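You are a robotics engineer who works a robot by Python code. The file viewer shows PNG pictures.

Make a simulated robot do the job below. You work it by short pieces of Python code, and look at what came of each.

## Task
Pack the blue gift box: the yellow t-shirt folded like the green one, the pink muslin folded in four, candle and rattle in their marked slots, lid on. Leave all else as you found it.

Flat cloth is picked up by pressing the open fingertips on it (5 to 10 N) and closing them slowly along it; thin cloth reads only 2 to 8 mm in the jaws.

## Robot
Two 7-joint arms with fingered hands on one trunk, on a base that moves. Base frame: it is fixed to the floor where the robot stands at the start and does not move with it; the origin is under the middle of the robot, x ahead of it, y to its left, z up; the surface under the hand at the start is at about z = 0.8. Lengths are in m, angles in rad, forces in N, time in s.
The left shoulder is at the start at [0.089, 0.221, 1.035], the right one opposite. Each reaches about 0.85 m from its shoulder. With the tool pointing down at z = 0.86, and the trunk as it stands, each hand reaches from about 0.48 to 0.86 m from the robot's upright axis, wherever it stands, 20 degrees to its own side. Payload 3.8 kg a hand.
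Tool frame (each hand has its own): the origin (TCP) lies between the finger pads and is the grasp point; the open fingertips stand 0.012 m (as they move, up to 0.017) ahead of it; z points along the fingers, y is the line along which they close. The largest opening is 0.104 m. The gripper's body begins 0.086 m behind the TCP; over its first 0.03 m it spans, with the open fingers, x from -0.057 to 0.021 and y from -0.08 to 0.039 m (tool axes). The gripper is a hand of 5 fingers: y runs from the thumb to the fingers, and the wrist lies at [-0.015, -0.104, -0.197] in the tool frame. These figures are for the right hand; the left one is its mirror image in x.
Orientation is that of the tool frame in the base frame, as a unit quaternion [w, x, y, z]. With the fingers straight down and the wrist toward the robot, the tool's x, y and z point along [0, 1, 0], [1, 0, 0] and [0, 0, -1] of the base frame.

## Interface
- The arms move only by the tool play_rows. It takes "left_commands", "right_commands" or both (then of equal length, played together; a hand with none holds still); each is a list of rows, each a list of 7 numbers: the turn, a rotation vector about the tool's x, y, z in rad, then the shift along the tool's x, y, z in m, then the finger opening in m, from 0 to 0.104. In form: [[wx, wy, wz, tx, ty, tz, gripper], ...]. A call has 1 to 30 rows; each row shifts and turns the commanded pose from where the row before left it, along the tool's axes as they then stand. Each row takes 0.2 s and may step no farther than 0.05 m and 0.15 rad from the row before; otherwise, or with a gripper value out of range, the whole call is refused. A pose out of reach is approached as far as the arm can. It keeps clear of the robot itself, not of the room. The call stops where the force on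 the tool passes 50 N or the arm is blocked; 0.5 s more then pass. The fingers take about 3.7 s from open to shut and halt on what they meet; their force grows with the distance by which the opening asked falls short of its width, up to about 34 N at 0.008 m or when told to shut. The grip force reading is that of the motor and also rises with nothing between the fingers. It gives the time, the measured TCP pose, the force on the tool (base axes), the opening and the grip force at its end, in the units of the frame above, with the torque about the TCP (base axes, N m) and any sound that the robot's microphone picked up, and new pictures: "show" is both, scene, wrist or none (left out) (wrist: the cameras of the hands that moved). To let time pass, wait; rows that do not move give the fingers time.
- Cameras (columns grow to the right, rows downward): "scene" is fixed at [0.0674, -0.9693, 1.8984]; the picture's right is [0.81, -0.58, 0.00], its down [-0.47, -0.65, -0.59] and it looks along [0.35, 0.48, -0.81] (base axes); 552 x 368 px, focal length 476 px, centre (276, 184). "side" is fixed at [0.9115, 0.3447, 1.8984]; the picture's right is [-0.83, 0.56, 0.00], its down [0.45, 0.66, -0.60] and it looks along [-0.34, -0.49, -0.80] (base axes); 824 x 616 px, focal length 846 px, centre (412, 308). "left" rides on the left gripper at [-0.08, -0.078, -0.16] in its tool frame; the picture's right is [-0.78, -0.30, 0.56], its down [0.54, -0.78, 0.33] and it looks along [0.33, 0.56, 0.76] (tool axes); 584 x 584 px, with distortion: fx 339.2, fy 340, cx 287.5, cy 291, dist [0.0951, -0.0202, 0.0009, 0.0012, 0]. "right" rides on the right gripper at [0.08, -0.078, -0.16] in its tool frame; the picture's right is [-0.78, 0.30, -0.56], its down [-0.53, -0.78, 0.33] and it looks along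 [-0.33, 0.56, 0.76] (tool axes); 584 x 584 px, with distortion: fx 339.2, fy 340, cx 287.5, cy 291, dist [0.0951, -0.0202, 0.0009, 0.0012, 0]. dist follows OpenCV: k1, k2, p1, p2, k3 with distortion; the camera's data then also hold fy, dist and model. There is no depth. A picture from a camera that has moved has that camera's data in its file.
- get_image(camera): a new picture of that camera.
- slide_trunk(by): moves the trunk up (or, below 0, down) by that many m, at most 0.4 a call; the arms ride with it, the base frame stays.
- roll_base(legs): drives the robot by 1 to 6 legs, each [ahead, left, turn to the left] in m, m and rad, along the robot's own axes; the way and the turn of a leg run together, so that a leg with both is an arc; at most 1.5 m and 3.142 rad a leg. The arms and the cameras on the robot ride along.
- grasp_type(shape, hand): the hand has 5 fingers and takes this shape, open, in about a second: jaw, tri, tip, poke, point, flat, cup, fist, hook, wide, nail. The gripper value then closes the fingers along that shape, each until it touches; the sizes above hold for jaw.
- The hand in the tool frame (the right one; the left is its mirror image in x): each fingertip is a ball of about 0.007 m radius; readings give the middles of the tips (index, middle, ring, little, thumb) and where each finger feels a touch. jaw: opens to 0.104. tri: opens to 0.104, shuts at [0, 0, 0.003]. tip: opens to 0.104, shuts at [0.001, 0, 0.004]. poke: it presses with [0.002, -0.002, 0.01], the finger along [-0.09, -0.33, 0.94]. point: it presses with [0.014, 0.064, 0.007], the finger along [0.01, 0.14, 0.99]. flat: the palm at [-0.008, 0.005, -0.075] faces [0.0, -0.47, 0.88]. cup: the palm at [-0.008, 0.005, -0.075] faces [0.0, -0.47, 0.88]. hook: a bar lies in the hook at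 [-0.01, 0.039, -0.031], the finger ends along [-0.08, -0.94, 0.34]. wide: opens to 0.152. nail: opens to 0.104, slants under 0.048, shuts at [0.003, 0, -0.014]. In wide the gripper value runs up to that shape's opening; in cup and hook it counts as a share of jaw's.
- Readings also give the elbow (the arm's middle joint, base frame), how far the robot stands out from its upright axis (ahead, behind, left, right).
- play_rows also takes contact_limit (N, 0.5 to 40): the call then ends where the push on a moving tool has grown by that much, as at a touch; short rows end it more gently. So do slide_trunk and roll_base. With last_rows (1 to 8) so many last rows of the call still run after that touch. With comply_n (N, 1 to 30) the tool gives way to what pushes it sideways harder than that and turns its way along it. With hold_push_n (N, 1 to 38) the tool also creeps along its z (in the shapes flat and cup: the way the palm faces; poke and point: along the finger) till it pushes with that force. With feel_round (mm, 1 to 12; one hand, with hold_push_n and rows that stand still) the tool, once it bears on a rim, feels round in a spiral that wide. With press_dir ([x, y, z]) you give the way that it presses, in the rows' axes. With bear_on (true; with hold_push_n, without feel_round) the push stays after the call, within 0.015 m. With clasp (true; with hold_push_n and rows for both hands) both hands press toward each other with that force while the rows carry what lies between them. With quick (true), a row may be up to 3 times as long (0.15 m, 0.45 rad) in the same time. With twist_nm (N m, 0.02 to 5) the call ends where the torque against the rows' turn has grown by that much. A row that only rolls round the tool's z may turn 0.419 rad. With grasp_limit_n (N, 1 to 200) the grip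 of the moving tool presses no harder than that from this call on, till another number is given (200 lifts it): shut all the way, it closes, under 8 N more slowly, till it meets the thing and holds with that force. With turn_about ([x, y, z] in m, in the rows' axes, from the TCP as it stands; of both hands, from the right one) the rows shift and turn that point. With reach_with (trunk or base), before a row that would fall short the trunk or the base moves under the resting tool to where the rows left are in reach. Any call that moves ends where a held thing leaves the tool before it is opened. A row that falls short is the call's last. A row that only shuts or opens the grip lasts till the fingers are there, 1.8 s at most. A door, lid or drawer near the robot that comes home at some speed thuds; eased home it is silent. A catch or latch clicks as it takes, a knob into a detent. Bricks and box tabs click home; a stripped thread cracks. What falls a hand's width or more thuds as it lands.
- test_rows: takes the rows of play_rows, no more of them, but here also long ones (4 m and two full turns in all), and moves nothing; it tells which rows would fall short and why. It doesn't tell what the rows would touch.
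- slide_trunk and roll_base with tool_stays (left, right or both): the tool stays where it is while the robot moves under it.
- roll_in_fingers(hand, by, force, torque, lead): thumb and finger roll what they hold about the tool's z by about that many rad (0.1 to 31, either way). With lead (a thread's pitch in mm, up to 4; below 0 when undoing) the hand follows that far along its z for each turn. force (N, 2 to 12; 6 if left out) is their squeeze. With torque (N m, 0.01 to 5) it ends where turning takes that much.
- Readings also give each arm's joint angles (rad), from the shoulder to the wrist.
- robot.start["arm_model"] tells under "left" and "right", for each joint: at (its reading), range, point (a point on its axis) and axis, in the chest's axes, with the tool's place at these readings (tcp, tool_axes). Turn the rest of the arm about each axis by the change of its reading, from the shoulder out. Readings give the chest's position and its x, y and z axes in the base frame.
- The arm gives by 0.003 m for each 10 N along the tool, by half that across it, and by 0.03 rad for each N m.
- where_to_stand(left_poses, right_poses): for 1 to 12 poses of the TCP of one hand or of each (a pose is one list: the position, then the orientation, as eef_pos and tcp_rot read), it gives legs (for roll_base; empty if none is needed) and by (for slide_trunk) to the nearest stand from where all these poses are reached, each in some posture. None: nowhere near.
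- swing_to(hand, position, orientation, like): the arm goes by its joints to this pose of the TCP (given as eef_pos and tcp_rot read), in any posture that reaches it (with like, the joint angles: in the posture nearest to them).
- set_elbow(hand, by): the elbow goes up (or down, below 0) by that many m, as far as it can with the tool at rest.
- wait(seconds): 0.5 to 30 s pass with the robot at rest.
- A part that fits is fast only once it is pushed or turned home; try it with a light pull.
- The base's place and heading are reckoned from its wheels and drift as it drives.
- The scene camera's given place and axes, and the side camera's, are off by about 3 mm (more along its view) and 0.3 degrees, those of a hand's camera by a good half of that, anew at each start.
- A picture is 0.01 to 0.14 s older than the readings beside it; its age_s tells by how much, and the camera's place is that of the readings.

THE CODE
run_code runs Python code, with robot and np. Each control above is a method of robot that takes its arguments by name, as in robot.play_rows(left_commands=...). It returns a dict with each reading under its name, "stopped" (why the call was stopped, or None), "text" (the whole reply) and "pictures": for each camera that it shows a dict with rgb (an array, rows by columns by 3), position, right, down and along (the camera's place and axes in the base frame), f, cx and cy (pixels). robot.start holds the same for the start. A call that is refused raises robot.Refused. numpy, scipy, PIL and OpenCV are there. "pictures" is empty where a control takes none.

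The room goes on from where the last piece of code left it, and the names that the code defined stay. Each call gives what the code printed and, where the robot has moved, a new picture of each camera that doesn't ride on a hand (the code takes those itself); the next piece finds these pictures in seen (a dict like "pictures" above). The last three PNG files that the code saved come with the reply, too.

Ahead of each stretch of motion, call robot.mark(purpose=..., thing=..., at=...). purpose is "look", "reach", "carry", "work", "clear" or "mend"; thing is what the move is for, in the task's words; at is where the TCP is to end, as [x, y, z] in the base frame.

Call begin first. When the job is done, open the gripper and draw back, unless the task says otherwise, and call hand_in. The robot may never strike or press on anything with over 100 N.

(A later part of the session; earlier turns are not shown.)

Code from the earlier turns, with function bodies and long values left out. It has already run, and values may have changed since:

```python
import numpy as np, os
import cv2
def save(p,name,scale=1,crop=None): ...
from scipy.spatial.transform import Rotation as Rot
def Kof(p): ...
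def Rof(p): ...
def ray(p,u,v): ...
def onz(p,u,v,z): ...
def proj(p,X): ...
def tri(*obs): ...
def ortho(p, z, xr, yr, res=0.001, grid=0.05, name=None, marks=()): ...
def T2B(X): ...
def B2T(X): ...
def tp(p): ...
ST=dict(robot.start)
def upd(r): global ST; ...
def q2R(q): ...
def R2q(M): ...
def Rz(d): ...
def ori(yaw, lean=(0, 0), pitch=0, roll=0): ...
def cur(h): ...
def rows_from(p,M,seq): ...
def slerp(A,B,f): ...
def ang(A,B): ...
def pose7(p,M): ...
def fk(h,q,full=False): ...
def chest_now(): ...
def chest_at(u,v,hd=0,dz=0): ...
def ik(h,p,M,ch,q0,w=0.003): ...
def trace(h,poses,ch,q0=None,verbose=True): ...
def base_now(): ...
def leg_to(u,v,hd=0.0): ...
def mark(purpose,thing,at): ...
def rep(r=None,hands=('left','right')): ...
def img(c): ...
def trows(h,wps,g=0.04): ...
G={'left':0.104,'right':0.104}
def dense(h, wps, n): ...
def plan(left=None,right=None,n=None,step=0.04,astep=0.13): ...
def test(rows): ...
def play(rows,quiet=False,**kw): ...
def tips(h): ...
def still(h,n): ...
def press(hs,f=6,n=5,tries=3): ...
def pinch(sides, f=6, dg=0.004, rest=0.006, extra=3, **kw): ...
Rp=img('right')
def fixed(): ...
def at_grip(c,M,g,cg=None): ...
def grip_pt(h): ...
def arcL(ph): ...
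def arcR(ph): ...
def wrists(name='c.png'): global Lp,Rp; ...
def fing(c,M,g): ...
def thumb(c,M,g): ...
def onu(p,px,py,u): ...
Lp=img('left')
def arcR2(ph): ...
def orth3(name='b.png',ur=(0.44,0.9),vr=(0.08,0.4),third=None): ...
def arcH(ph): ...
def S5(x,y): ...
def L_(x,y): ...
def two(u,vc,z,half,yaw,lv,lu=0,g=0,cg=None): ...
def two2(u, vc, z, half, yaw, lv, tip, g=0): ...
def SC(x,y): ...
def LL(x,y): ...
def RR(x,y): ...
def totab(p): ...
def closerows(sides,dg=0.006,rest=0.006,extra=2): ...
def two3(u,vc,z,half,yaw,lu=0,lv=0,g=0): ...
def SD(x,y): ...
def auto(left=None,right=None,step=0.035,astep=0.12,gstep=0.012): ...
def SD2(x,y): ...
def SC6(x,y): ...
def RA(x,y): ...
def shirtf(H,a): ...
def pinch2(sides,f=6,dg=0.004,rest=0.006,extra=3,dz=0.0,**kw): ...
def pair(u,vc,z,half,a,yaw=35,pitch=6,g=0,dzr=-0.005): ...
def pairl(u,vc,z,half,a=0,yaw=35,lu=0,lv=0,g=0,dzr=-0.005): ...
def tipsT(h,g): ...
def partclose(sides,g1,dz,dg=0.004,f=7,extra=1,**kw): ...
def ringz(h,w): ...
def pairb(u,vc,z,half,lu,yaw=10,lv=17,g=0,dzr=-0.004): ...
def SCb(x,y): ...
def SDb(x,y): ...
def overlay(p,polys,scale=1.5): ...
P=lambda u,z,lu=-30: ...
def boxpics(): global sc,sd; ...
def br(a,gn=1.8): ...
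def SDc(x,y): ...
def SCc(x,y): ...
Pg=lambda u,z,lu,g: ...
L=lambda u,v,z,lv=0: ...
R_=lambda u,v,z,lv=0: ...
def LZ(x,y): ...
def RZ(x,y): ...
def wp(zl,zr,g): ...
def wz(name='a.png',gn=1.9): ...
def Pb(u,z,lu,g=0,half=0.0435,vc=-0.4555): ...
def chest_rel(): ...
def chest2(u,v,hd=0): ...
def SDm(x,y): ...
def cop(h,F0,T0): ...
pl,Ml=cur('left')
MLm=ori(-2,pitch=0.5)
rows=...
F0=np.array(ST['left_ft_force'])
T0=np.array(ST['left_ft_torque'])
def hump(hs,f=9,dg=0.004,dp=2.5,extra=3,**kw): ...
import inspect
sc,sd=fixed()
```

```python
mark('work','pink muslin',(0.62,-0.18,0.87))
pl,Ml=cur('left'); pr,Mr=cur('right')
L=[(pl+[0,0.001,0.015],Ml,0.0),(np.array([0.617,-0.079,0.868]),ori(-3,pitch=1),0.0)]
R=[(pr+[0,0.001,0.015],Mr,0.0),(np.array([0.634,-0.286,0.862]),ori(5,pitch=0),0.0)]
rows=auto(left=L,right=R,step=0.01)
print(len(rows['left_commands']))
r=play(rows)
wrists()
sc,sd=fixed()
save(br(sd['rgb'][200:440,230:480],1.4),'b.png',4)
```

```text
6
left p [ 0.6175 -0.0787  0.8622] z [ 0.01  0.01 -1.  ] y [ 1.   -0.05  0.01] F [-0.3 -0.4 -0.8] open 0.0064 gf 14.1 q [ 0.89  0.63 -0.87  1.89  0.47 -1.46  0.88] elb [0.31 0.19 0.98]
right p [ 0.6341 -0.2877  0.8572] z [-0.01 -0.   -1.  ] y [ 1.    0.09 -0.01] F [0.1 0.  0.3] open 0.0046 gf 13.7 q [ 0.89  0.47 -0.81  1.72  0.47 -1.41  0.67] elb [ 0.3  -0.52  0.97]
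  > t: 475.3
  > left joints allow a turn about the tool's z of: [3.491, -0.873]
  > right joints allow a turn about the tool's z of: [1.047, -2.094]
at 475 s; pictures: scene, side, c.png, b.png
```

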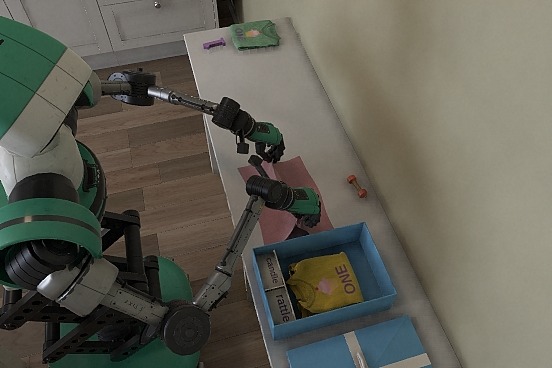

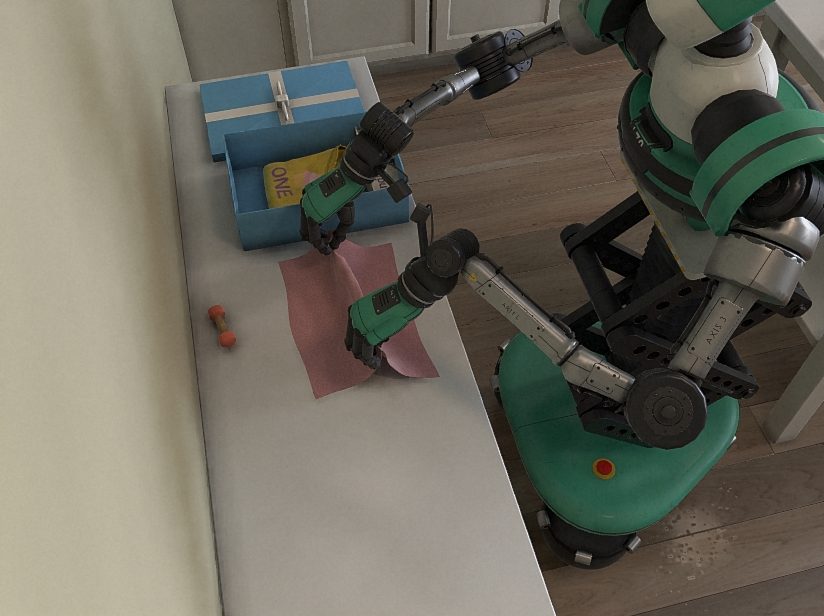

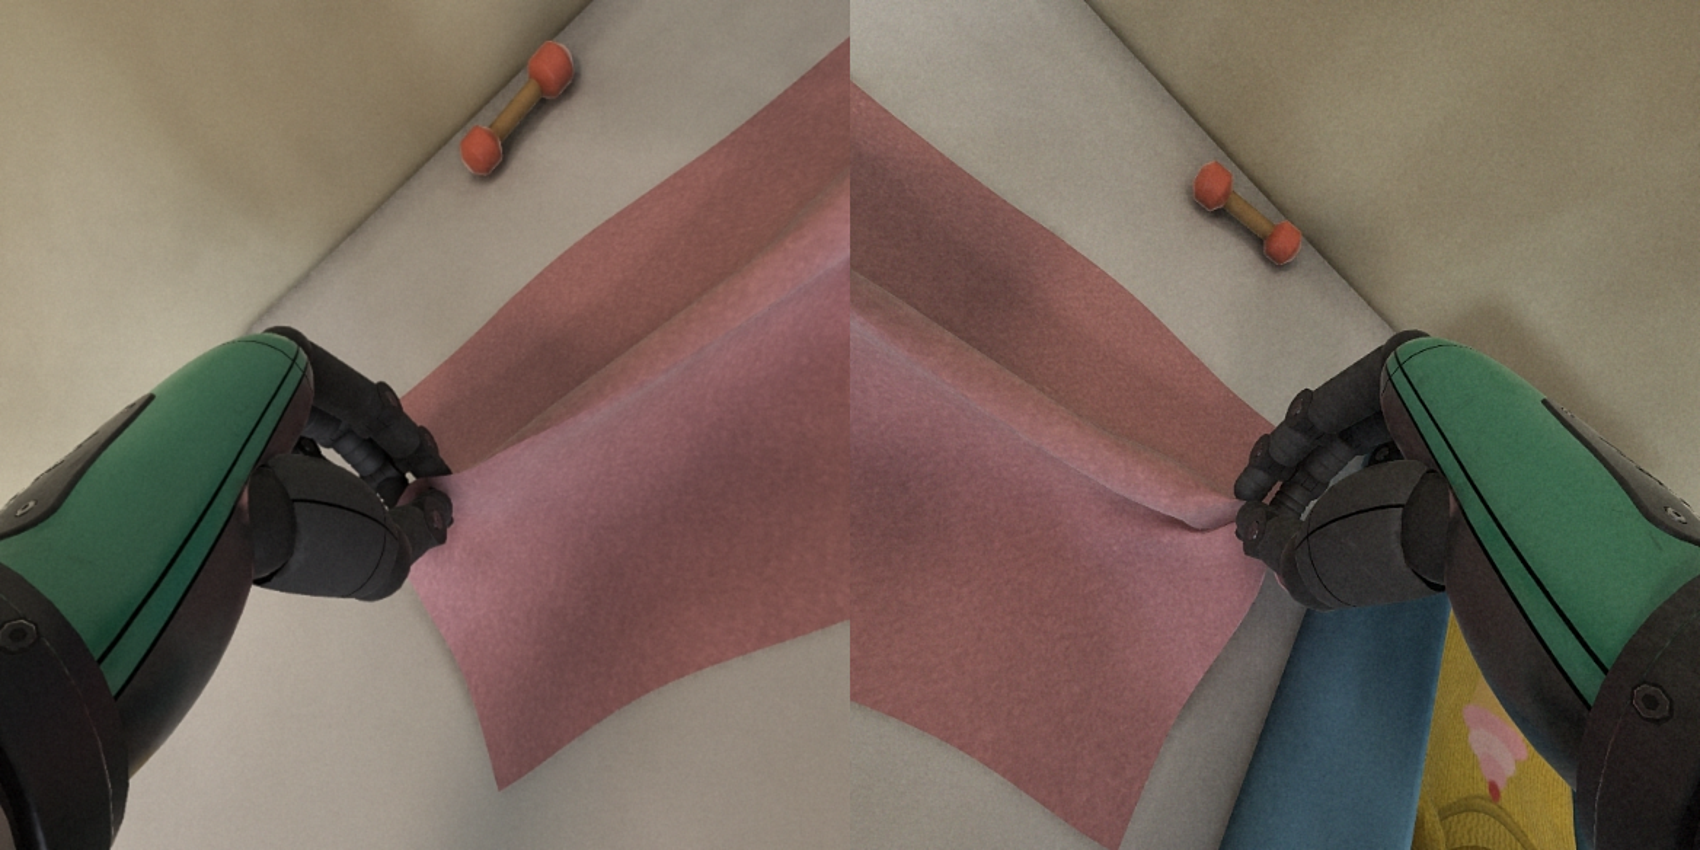

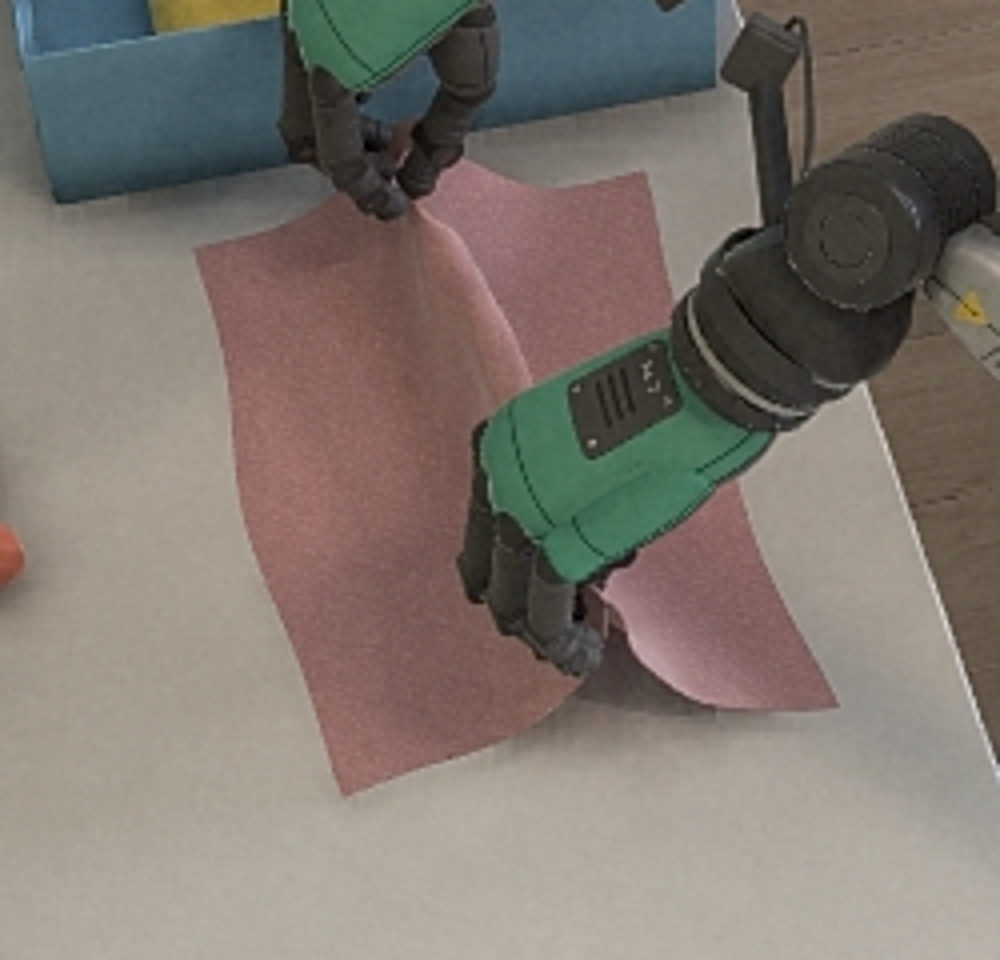

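```python
def mp(u,vc,z,half=0.1045,lu=0,g=0.0,hd=-2.5,yaw=0):
    Rt=Rz(hd)@Rot.from_rotvec([0,np.radians(lu),0]).as_matrix()
    e=Rz(hd)@np.array([0,1,0.])
    c=np.array([u,vc,z])
    return (c+half*e+[0.004,0,0.003],Rt@ori(-yaw),g),(c-half*e+[-0.004,0,-0.003],Rt@ori(yaw),g)
for lu in (0,10,20):
    W=[mp(0.60,-0.172,0.93),mp(0.54,-0.165,0.968,lu=lu/2),mp(0.43,-0.16,0.968,lu=lu),mp(0.43,-0.16,0.87,lu=lu)]
    rows=auto(left=[w[0] for w in W],right=[w[1] for w in W],step=0.02)
    print(lu,len(rows['left_commands'])); test(rows)
print(ST.get('text','')[-1500:] if isinstance(ST,dict) else '')
```

```text
0 19
rows 19 | left hand would fall short: row 12, 13, 14 (row 12: joint 4 at its end (1 is at the shoulder); short by 0.005 m and 0.0 rad; the last pose is in reach with the trunk moved by 0.05 m; with reach_with the robot looks for a place from which the rows are in reach) / right hand would fall short: row 15 (row 15: joint 4, 6 at its end (1 is at the shoulder); short by 0.007 m and 0.0 rad; another posture of the arm reaches the last pose; with reach_with the robot looks for a place from which the rows are in reach)
10 19
rows 19 | every row is in reach
20 19
rows 19 | every row is in reach
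t: 475.3
left_eef_pos: [0.5529, -0.2861, 0.8622]
left_tcp_rot: [0.001, 0.832, 0.554, 0.007]
left_ft_force: [-0.4, -0.3, -0.8]
left_ft_torque: [0.01, -0.09, 0.03]
left_opening: 0.0064
left_gripper_force: 14.1
left_shape: jaw
left_fingertips: [[-0.0057, 0.013, 0.0035], [0.0114, 0.0087, 0.0022], [0.0273, 0.0072, -0.0006], [0.0425, 0.0086, -0.0113], [-0.0027, 0.0001, 0.0003]]
left_joint angles: [0.887, 0.634, -0.867, 1.887, 0.466, -1.456, 0.881]
left_elbow: [0.3589, 0.071, 0.98]
right_eef_pos: [0.4966, -0.4881, 0.8572]
right_tcp_rot: [-0.002, 0.793, 0.61, -0.004]
right_ft_force: [0.1, 0.0, 0.3]
right_ft_torque: [0.01, 0.04, 0.0]
right_opening: 0.0046
right_gripper_force: 13.7
right_shape: jaw
right_fingertips: [[0.0074, 0.0096, 0.0038], [-0.0107, 0.0074, 0.0026], [-0.027, 0.0048, 0.0012], [-0.0421, 0.006, -0.012], [0.0016, -0.0029, 0.0013]]
right_joint angles: [0.89, 0.471, -0.808, 1.721, 0.469, -1.407, 0.667]
right_elbow: [0.0981, -0.5911, 0.967]
left joints allow a turn about the tool's z of: [3.491, -0.873]
right joints allow a turn about the tool's z of: [1.047, -2.094]
trunk travel left (down, up): [-0.228, 0.229]
robot x, y, heading: [-0.0024, -0.1864, -0.401]
stands out: [0.63, 0.38, 0.45, 0.42]
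chest position: [0.0082, -0.1894, 1.1551]
chest axes: [[0.9129, -0.384, -0.1381], [0.3878, 0.9218, 0.0], [0.1273, -0.0536, 0.9904]]
at 475 s; pictures: scene, side
```

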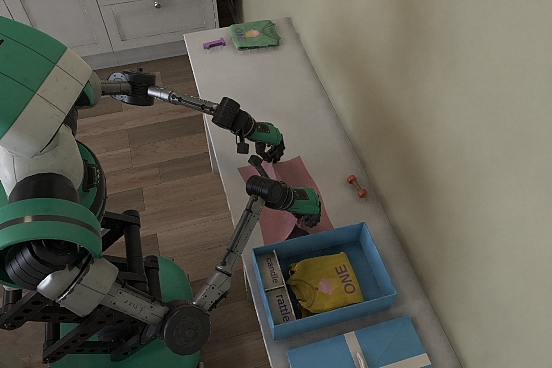

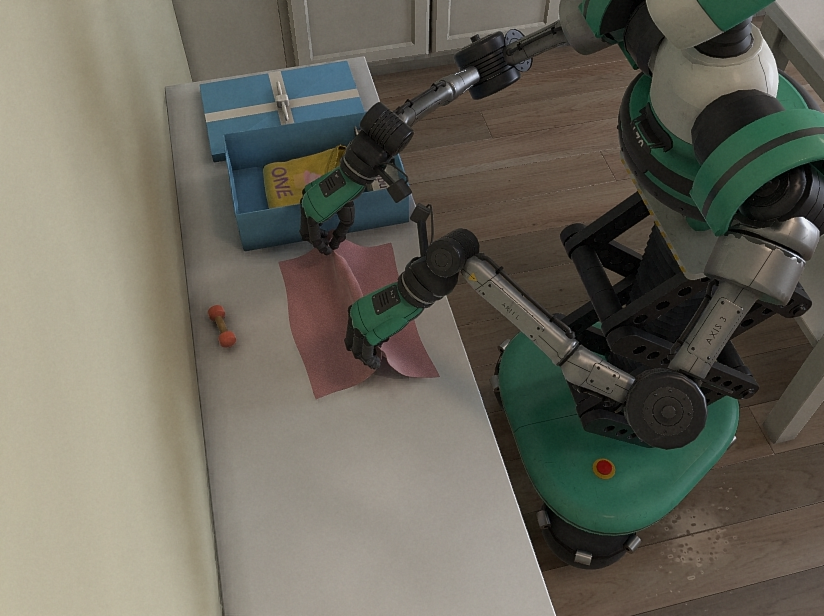

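```python
mark('work','pink muslin',(0.43,-0.16,0.96))
W=[mp(0.61,-0.174,0.925,yaw=3),mp(0.55,-0.165,0.965,lu=5,yaw=3),mp(0.43,-0.16,0.962,lu=11,yaw=3)]
rows=auto(left=[w[0] for w in W],right=[w[1] for w in W],step=0.018)
test(rows)
r=play(rows)
wrists()
sc,sd=fixed()
save(br(sd['rgb'][200:440,330:580],1.4),'b.png',4)
save(br(sc['rgb'][110:290,150:330],1.5),'a.png',5)
```

```text
rows 15 | every row is in reach
left p [ 0.438  -0.0547  0.9642] z [-0.19  0.01 -0.98] y [ 0.98 -0.1  -0.19] F [-0.5 -0.5 -1.1] open 0.0067 gf 14.4 q [ 1.03  0.95 -0.8   2.46  1.03 -1.81  1.15] elb [0.29 0.26 1.05]
right p [ 0.4209 -0.2644  0.9583] z [-0.19  0.01 -0.98] y [ 0.98  0.01 -0.19] F [-0.1  0.4  0.5] open 0.0046 gf 14.0 q [ 1.18  0.72 -1.01  2.41  0.95 -1.9   1.32] elb [ 0.31 -0.58  1.04]
  > t: 478.9
  > left joints allow a turn about the tool's z of: [4.014, -2.269]
  > right joints allow a turn about the tool's z of: [2.269, -4.189]
at 480 s; pictures: scene, side, c.png, b.png, a.png
```

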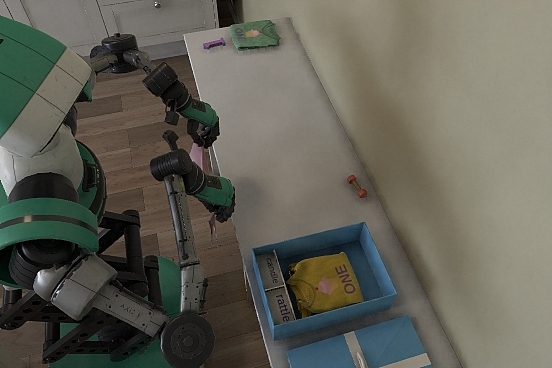

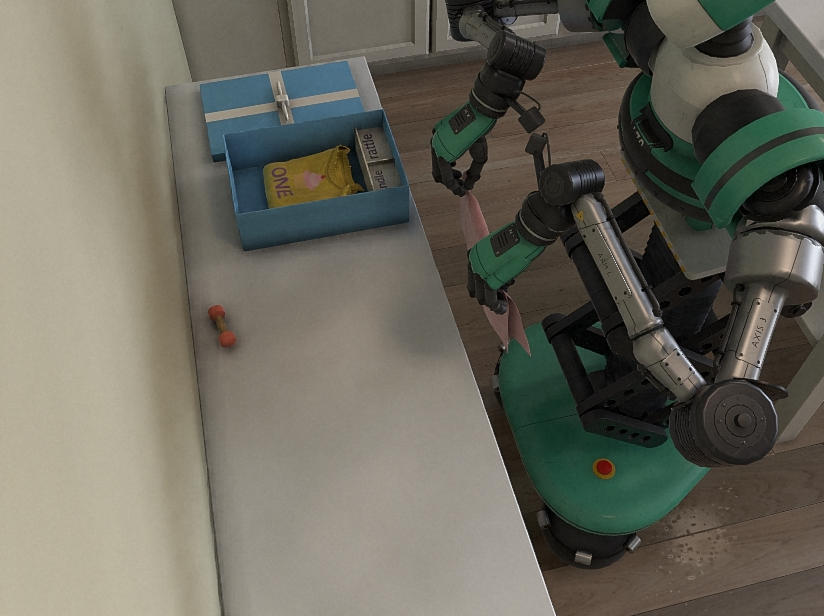

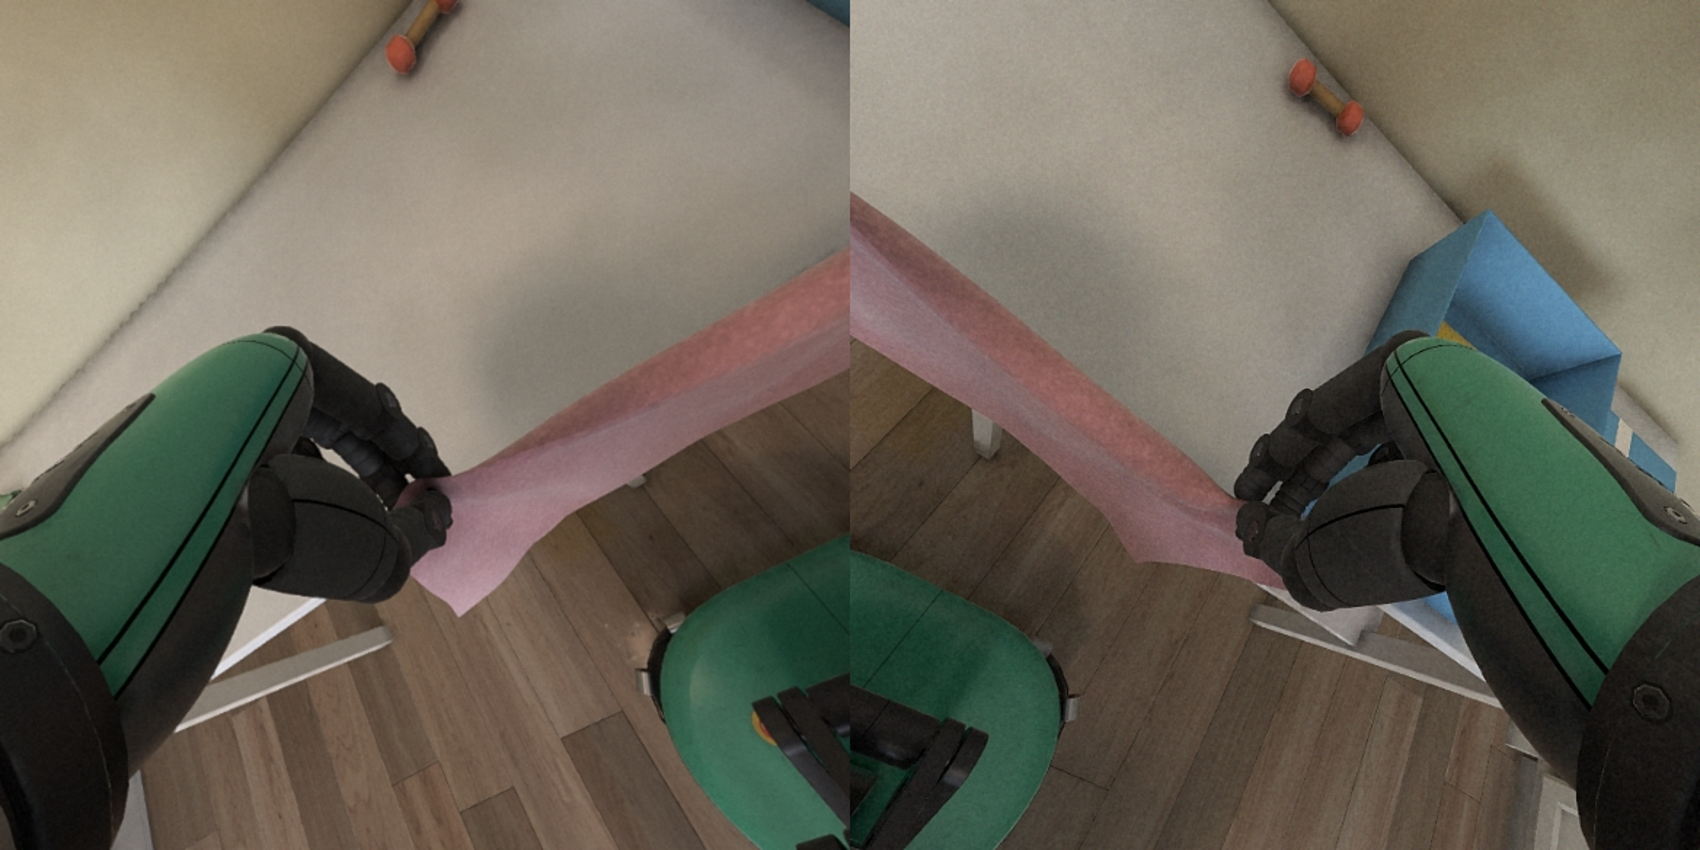

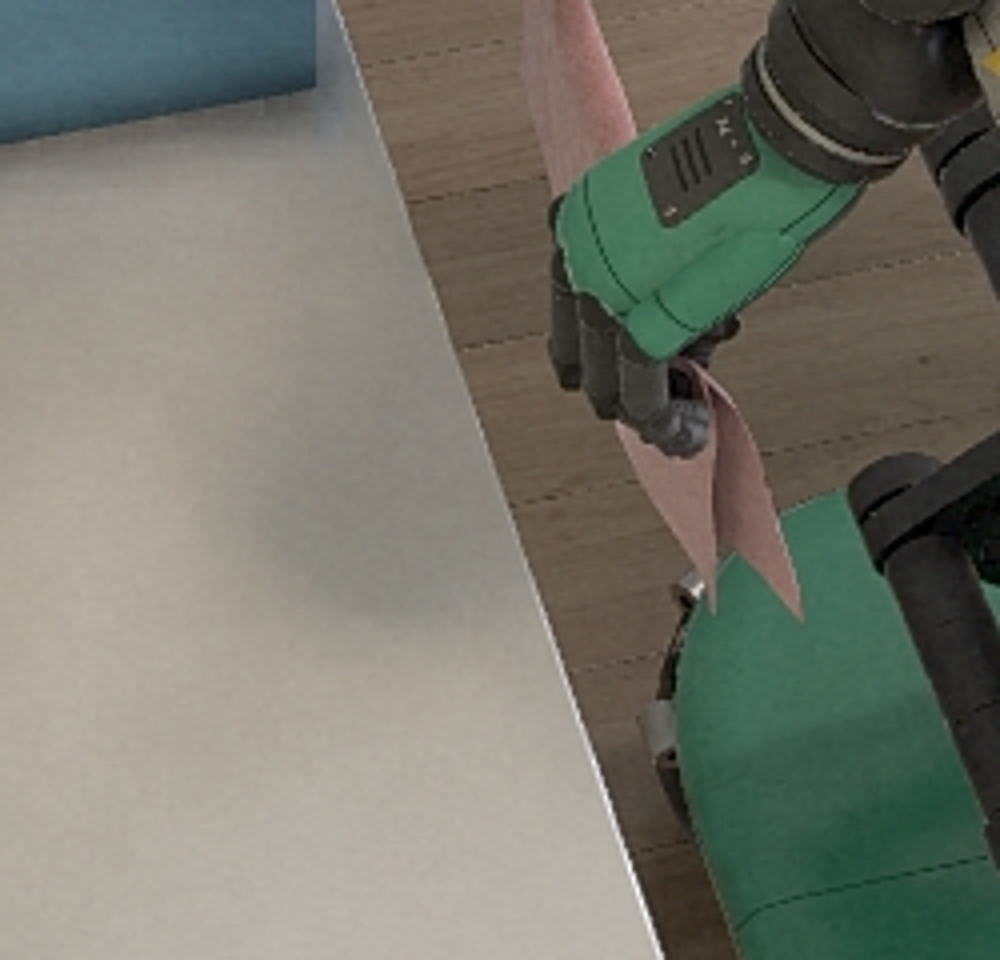

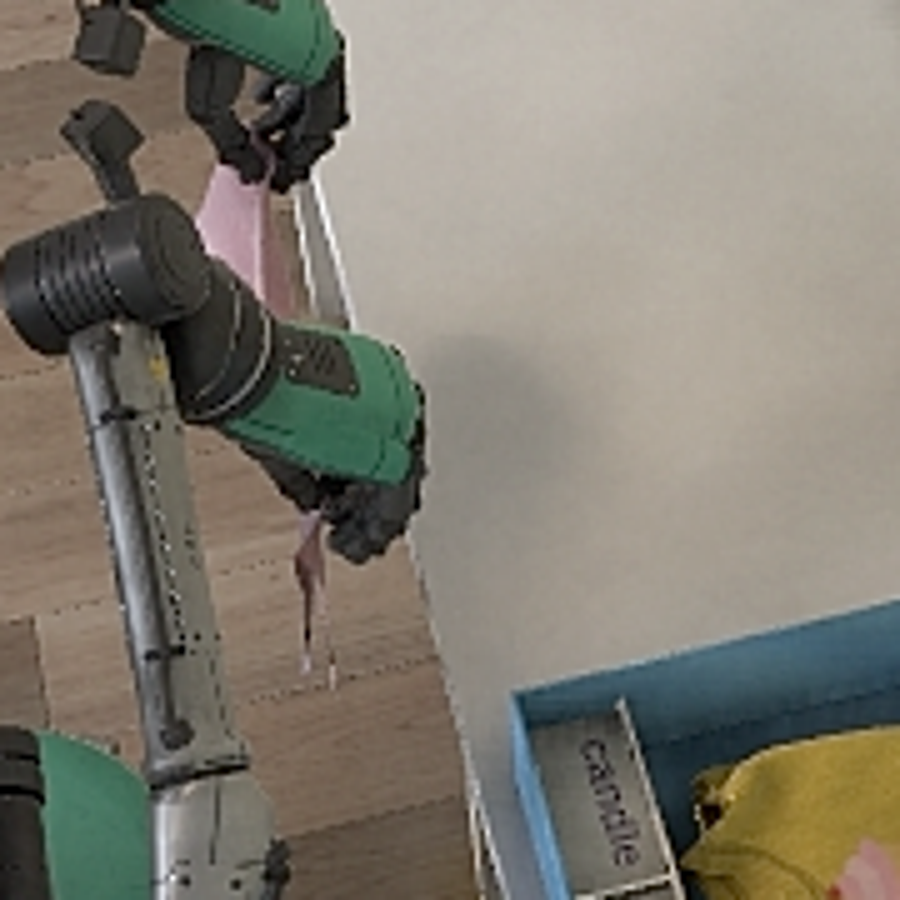

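```python
mark('work','pink muslin',(0.67,-0.165,0.838))
W=[mp(0.432,-0.16,0.885,lu=12,yaw=3),mp(0.445,-0.16,0.86,lu=14,yaw=3),mp(0.49,-0.161,0.848,lu=20,yaw=3),mp(0.58,-0.164,0.84,lu=28,yaw=3),mp(0.665,-0.167,0.836,lu=32,yaw=3)]
rows=auto(left=[w[0] for w in W],right=[w[1] for w in W],step=0.014)
test(rows)
print(trace('right',[(w[1][0],w[1][1]) for w in W],chest2(0.062,-0.176,np.radians(-2.9))) if False else '')
r=play(rows)
wrists()
sc,sd=fixed()
save(br(sd['rgb'][180:440,230:500],1.4),'b.png',4)
save(br(sc['rgb'][110:290,200:380],1.5),'a.png',5)
```

```text
rows 24 | every row is in reach

left p [ 0.6741 -0.0628  0.839 ] z [-0.53  0.03 -0.85] y [ 0.85 -0.09 -0.53] F [-0.4 -0.6 -0.3] open 0.0067 gf 13.8 q [ 1.29  0.31 -0.98  0.92  0.96 -1.57  0.42] elb [0.39 0.1  1.05]
right p [ 0.6567 -0.2703  0.8324] z [-0.53  0.02 -0.85] y [ 0.85  0.01 -0.53] F [-0.4  0.6  0.8] open 0.0046 gf 13.7 q [ 1.35  0.18 -1.14  0.85  1.06 -1.51  0.54] elb [ 0.38 -0.44  1.06]
  > t: 485.9
  > left joints allow a turn about the tool's z of: [0.698, -0.873]
  > right joints allow a turn about the tool's z of: [0.698, -0.698]
at 486 s; pictures: scene, side, c.png, b.png, a.png
```

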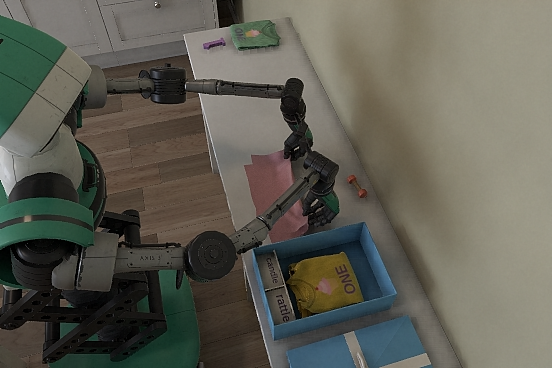

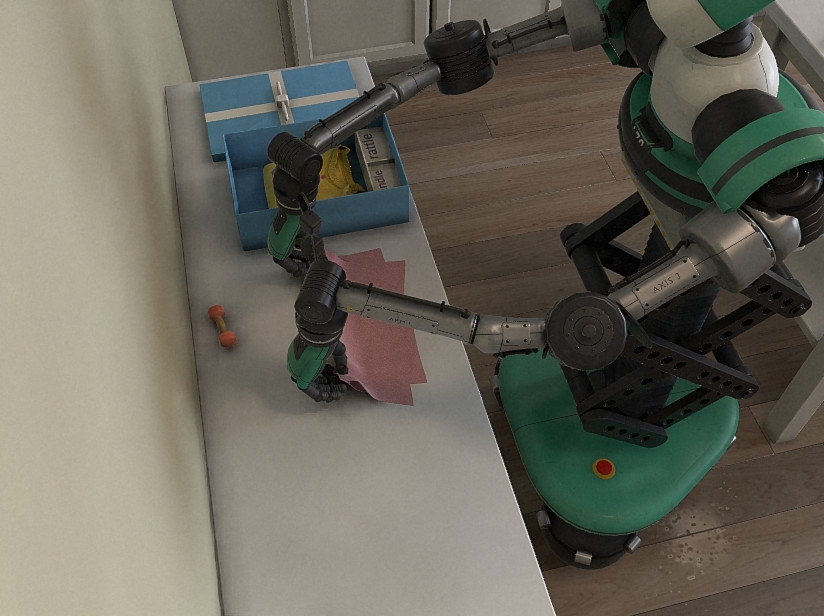

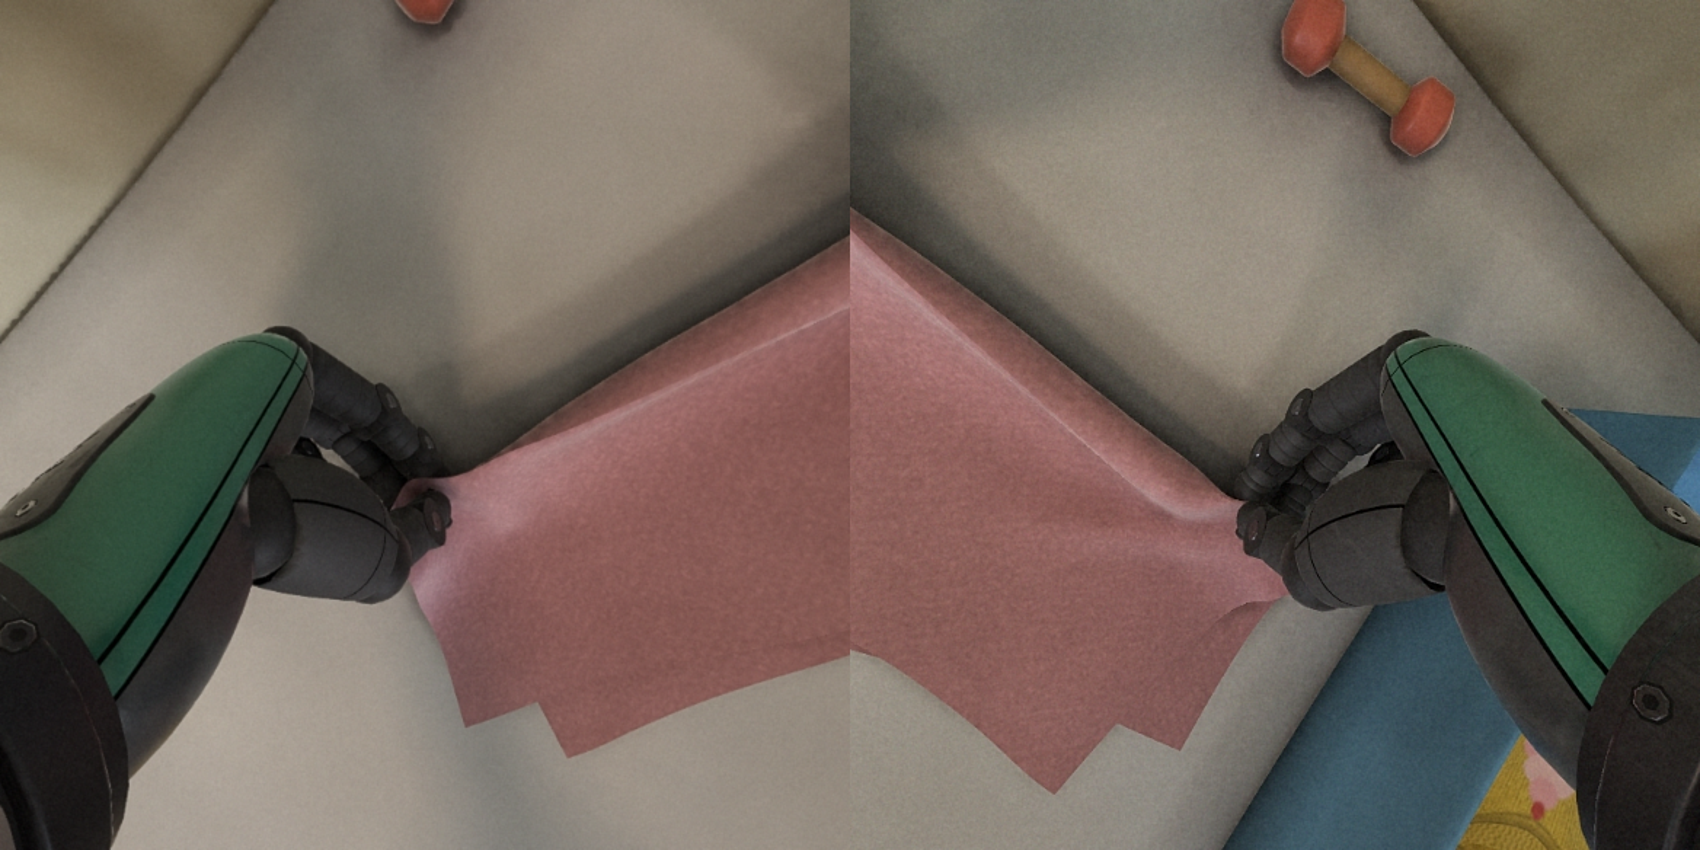

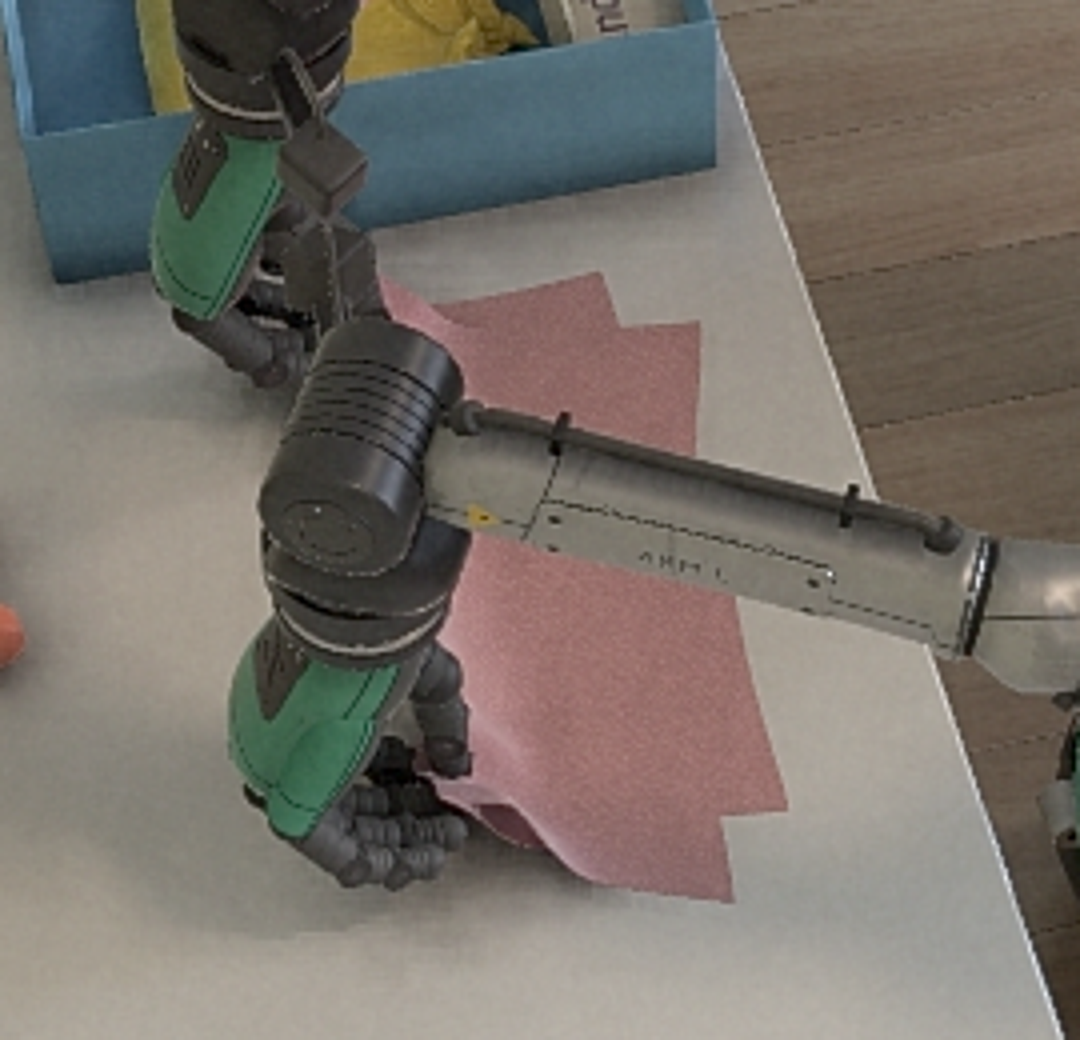

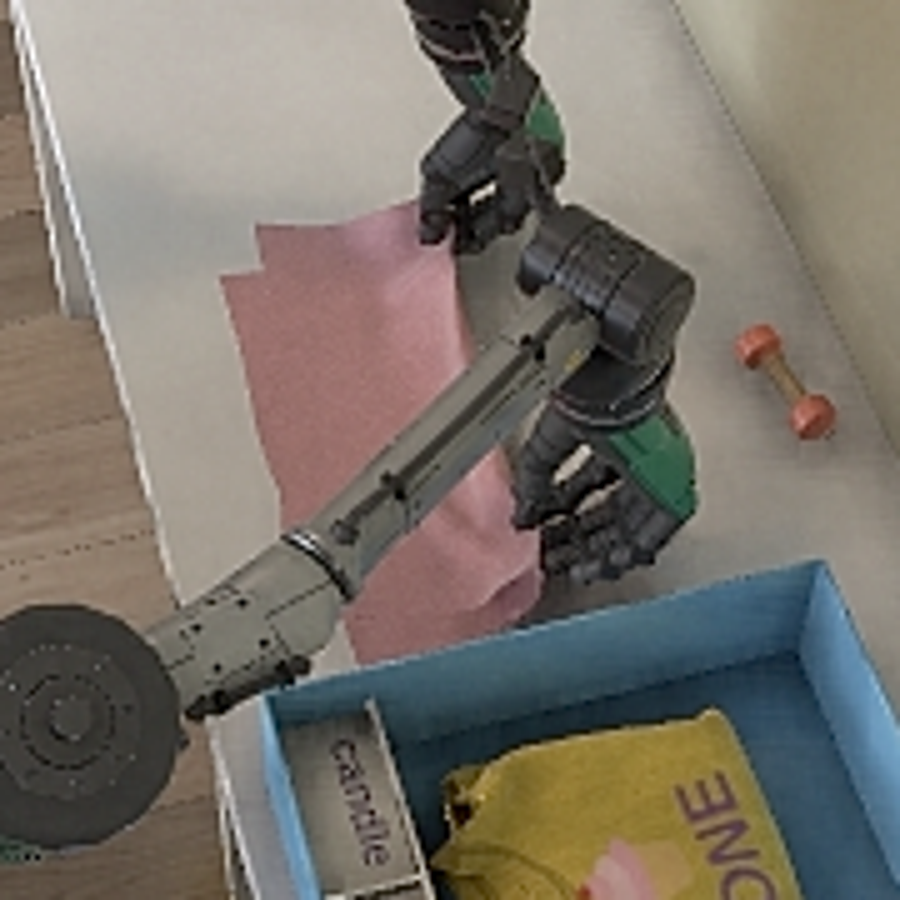

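```python
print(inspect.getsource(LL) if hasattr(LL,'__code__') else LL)
for n,xy in dict(La=(466,727),notch=(539,702),Lb=(568,758),Ledge=(849,657)).items(): print(n,onz(*LL(*xy),0.806))
for n,xy in dict(Ra=(1054,794),notch=(1116,723),Rb=(1181,750),Redge=(880,657)).items(): print(n,onz(*RR(*xy),0.799))
a=ortho(Lp,0.806,(0.46,0.76),(-0.36,0.04),0.0005,0.02)
print(type(a))
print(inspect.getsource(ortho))
```

```text
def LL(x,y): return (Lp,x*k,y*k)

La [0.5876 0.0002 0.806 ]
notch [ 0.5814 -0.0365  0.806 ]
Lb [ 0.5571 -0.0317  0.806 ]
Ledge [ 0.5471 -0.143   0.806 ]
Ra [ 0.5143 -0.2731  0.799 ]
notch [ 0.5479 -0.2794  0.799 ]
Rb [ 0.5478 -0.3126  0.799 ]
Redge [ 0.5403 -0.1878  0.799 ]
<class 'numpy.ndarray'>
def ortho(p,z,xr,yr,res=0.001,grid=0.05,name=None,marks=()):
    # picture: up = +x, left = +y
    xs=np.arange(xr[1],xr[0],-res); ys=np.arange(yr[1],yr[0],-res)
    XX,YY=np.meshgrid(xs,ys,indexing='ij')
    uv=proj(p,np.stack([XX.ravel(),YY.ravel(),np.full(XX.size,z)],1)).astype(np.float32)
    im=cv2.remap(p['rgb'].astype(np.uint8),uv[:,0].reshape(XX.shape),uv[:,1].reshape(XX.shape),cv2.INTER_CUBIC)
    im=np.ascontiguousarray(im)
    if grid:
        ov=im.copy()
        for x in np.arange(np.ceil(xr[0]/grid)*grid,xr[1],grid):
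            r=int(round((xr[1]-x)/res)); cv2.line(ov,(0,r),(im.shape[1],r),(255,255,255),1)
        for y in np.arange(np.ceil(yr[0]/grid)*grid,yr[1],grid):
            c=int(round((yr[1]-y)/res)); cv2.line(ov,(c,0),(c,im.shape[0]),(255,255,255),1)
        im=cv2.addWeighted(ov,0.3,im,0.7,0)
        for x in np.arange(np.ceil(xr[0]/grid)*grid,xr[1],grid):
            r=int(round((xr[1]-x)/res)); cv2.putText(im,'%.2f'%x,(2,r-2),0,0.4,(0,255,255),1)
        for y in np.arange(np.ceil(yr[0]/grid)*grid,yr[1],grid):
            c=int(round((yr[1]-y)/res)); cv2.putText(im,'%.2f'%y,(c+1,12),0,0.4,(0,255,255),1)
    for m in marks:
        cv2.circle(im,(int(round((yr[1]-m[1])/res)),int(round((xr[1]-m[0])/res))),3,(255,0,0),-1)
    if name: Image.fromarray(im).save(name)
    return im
at 486 s; pictures: none, as the robot has not moved
```

```python
a=ortho(Lp,0.806,(0.48,0.74),(-0.36,0.04),0.0004,0.02)
b=ortho(Rp,0.799,(0.48,0.74),(-0.36,0.04),0.0004,0.02)
save(br(np.vstack([a,b]),1.3),'a.png',1)
def enh(im,lo=1,hi=99):
    im=im.astype(float); g=cv2.GaussianBlur(im,(0,0),0.8).mean(2)
    l,h=np.percentile(g,[lo,hi]); return np.repeat(np.clip((g-l)/(h-l)*255,0,255)[...,None],3,2).astype(np.uint8)
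c1=Lp['rgb'][300:540,270:584]; c2=Rp['rgb'][320:560,0:314]
save(np.hstack([enh(c1),enh(c2)]),'b.png',3)
```

```text
at 486 s; pictures: a.png, b.png
```

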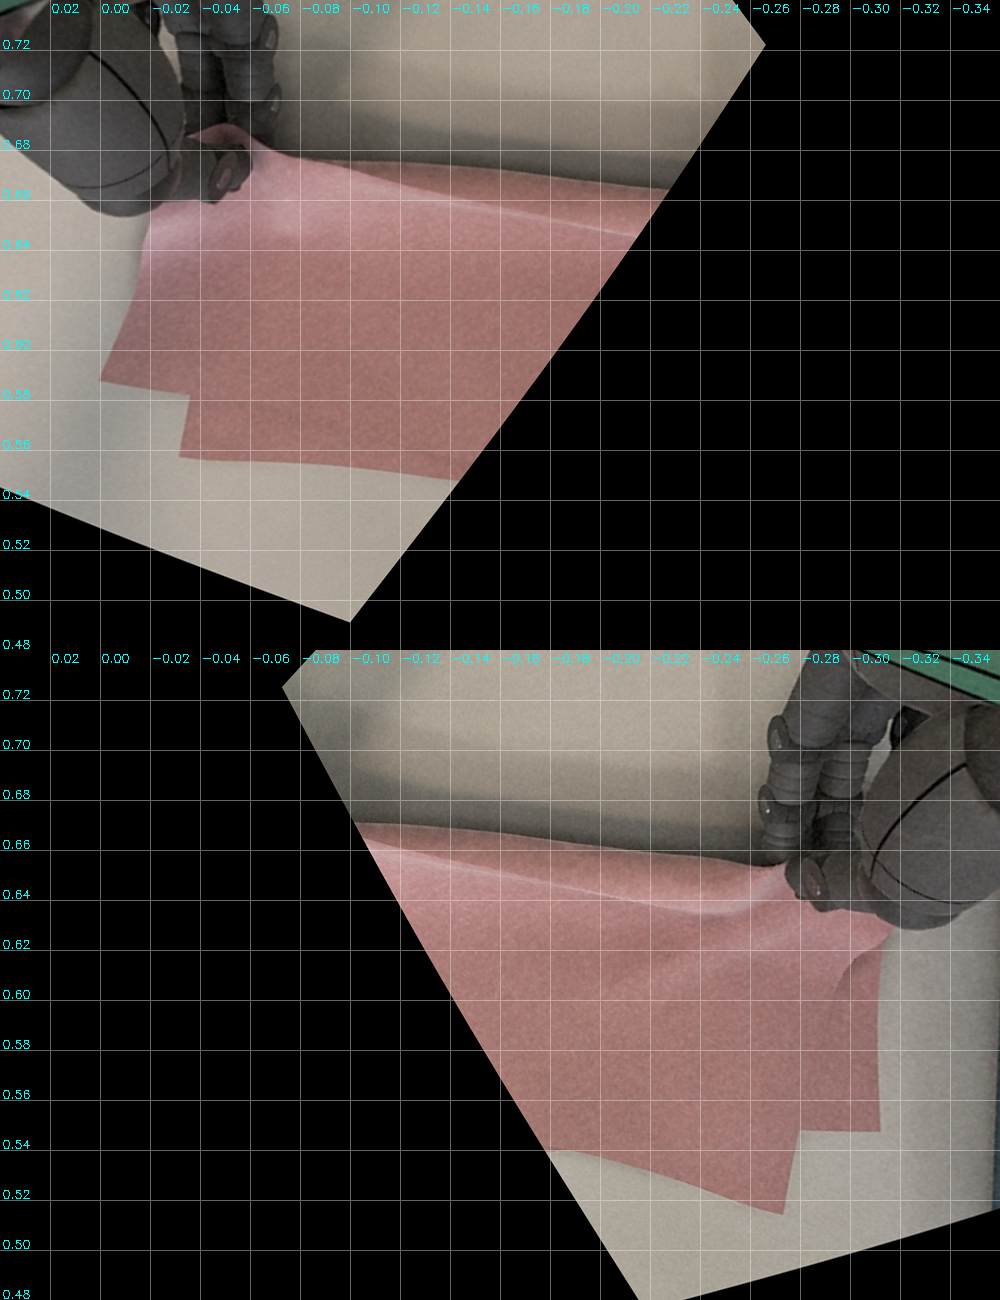

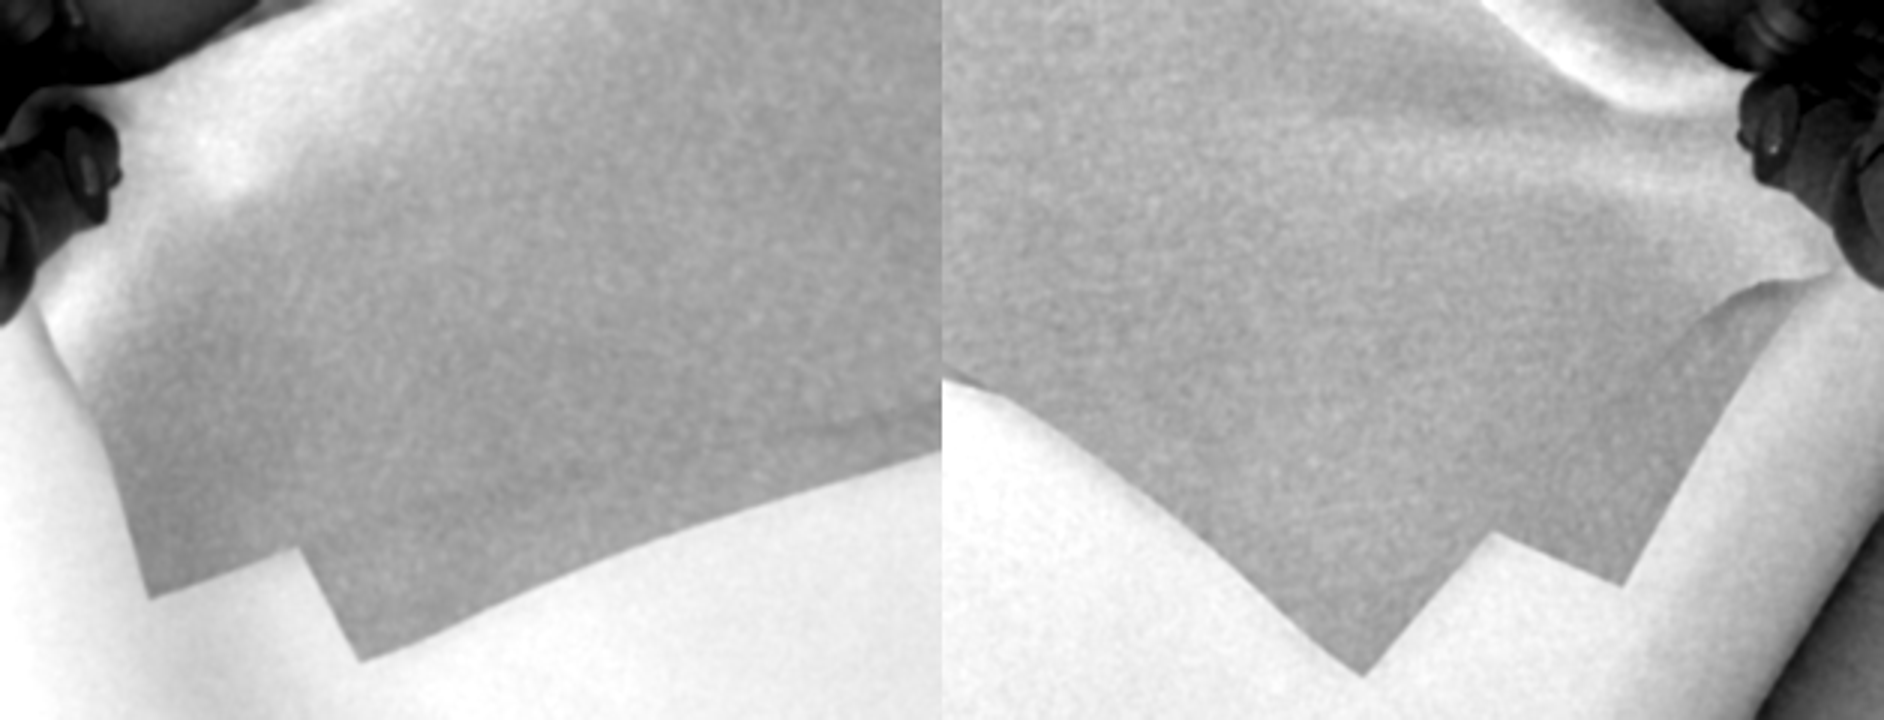

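```python
mark('clear','pink muslin',(0.60,-0.165,0.885))
W=[mp(0.670,-0.167,0.828,lu=33,yaw=3,g=0.0),mp(0.672,-0.167,0.829,lu=33,yaw=3,g=0.014),mp(0.676,-0.167,0.831,lu=33,yaw=3,g=0.026),mp(0.695,-0.167,0.838,lu=31,yaw=3,g=0.032),mp(0.70,-0.167,0.865,lu=24,yaw=3,g=0.032),mp(0.66,-0.165,0.888,lu=15,yaw=3,g=0.02),mp(0.585,-0.162,0.885,lu=8,yaw=3,g=0.0)]
rows=auto(left=[w[0] for w in W],right=[w[1] for w in W],step=0.014,gstep=0.006)
test(rows)
r=play(rows)
def mview(u=(0.48,0.74),v=(-0.36,0.04)):
    global sc,sd
    wrists(); sc,sd=fixed()
    a=ortho(Lp,0.806,u,v,0.0004,0.02); b=ortho(Rp,0.799,u,v,0.0004,0.02)
    save(br(np.vstack([a,b]),1.3),'a.png',1)
    save(br(sd['rgb'][200:440,240:500],1.4),'b.png',4)
mview()
```

```text
rows 18 | every row is in reach
left p [ 0.5939 -0.0576  0.8885] z [-0.15  0.01 -0.99] y [ 0.98 -0.09 -0.15] F [-0.5 -0.3 -0.3] open 0.0 gf 7.8 q [ 1.07  0.77 -0.96  1.9   0.8  -1.5   0.87] elb [0.32 0.22 1.03]
right p [ 0.5763 -0.2667  0.8821] z [-0.14  0.01 -0.99] y [ 0.99  0.01 -0.14] F [0.  0.2 0.5] open 0.0 gf 9.2 q [ 1.25  0.63 -1.22  1.86  0.8  -1.48  1.06] elb [ 0.32 -0.56  1.05]
  > t: 490.4
  > left joints allow a turn about the tool's z of: [2.618, -2.618]
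  > right joints allow a turn about the tool's z of: [2.443, -2.618]
at 490 s; pictures: scene, side, c.png, a.png, b.png
```

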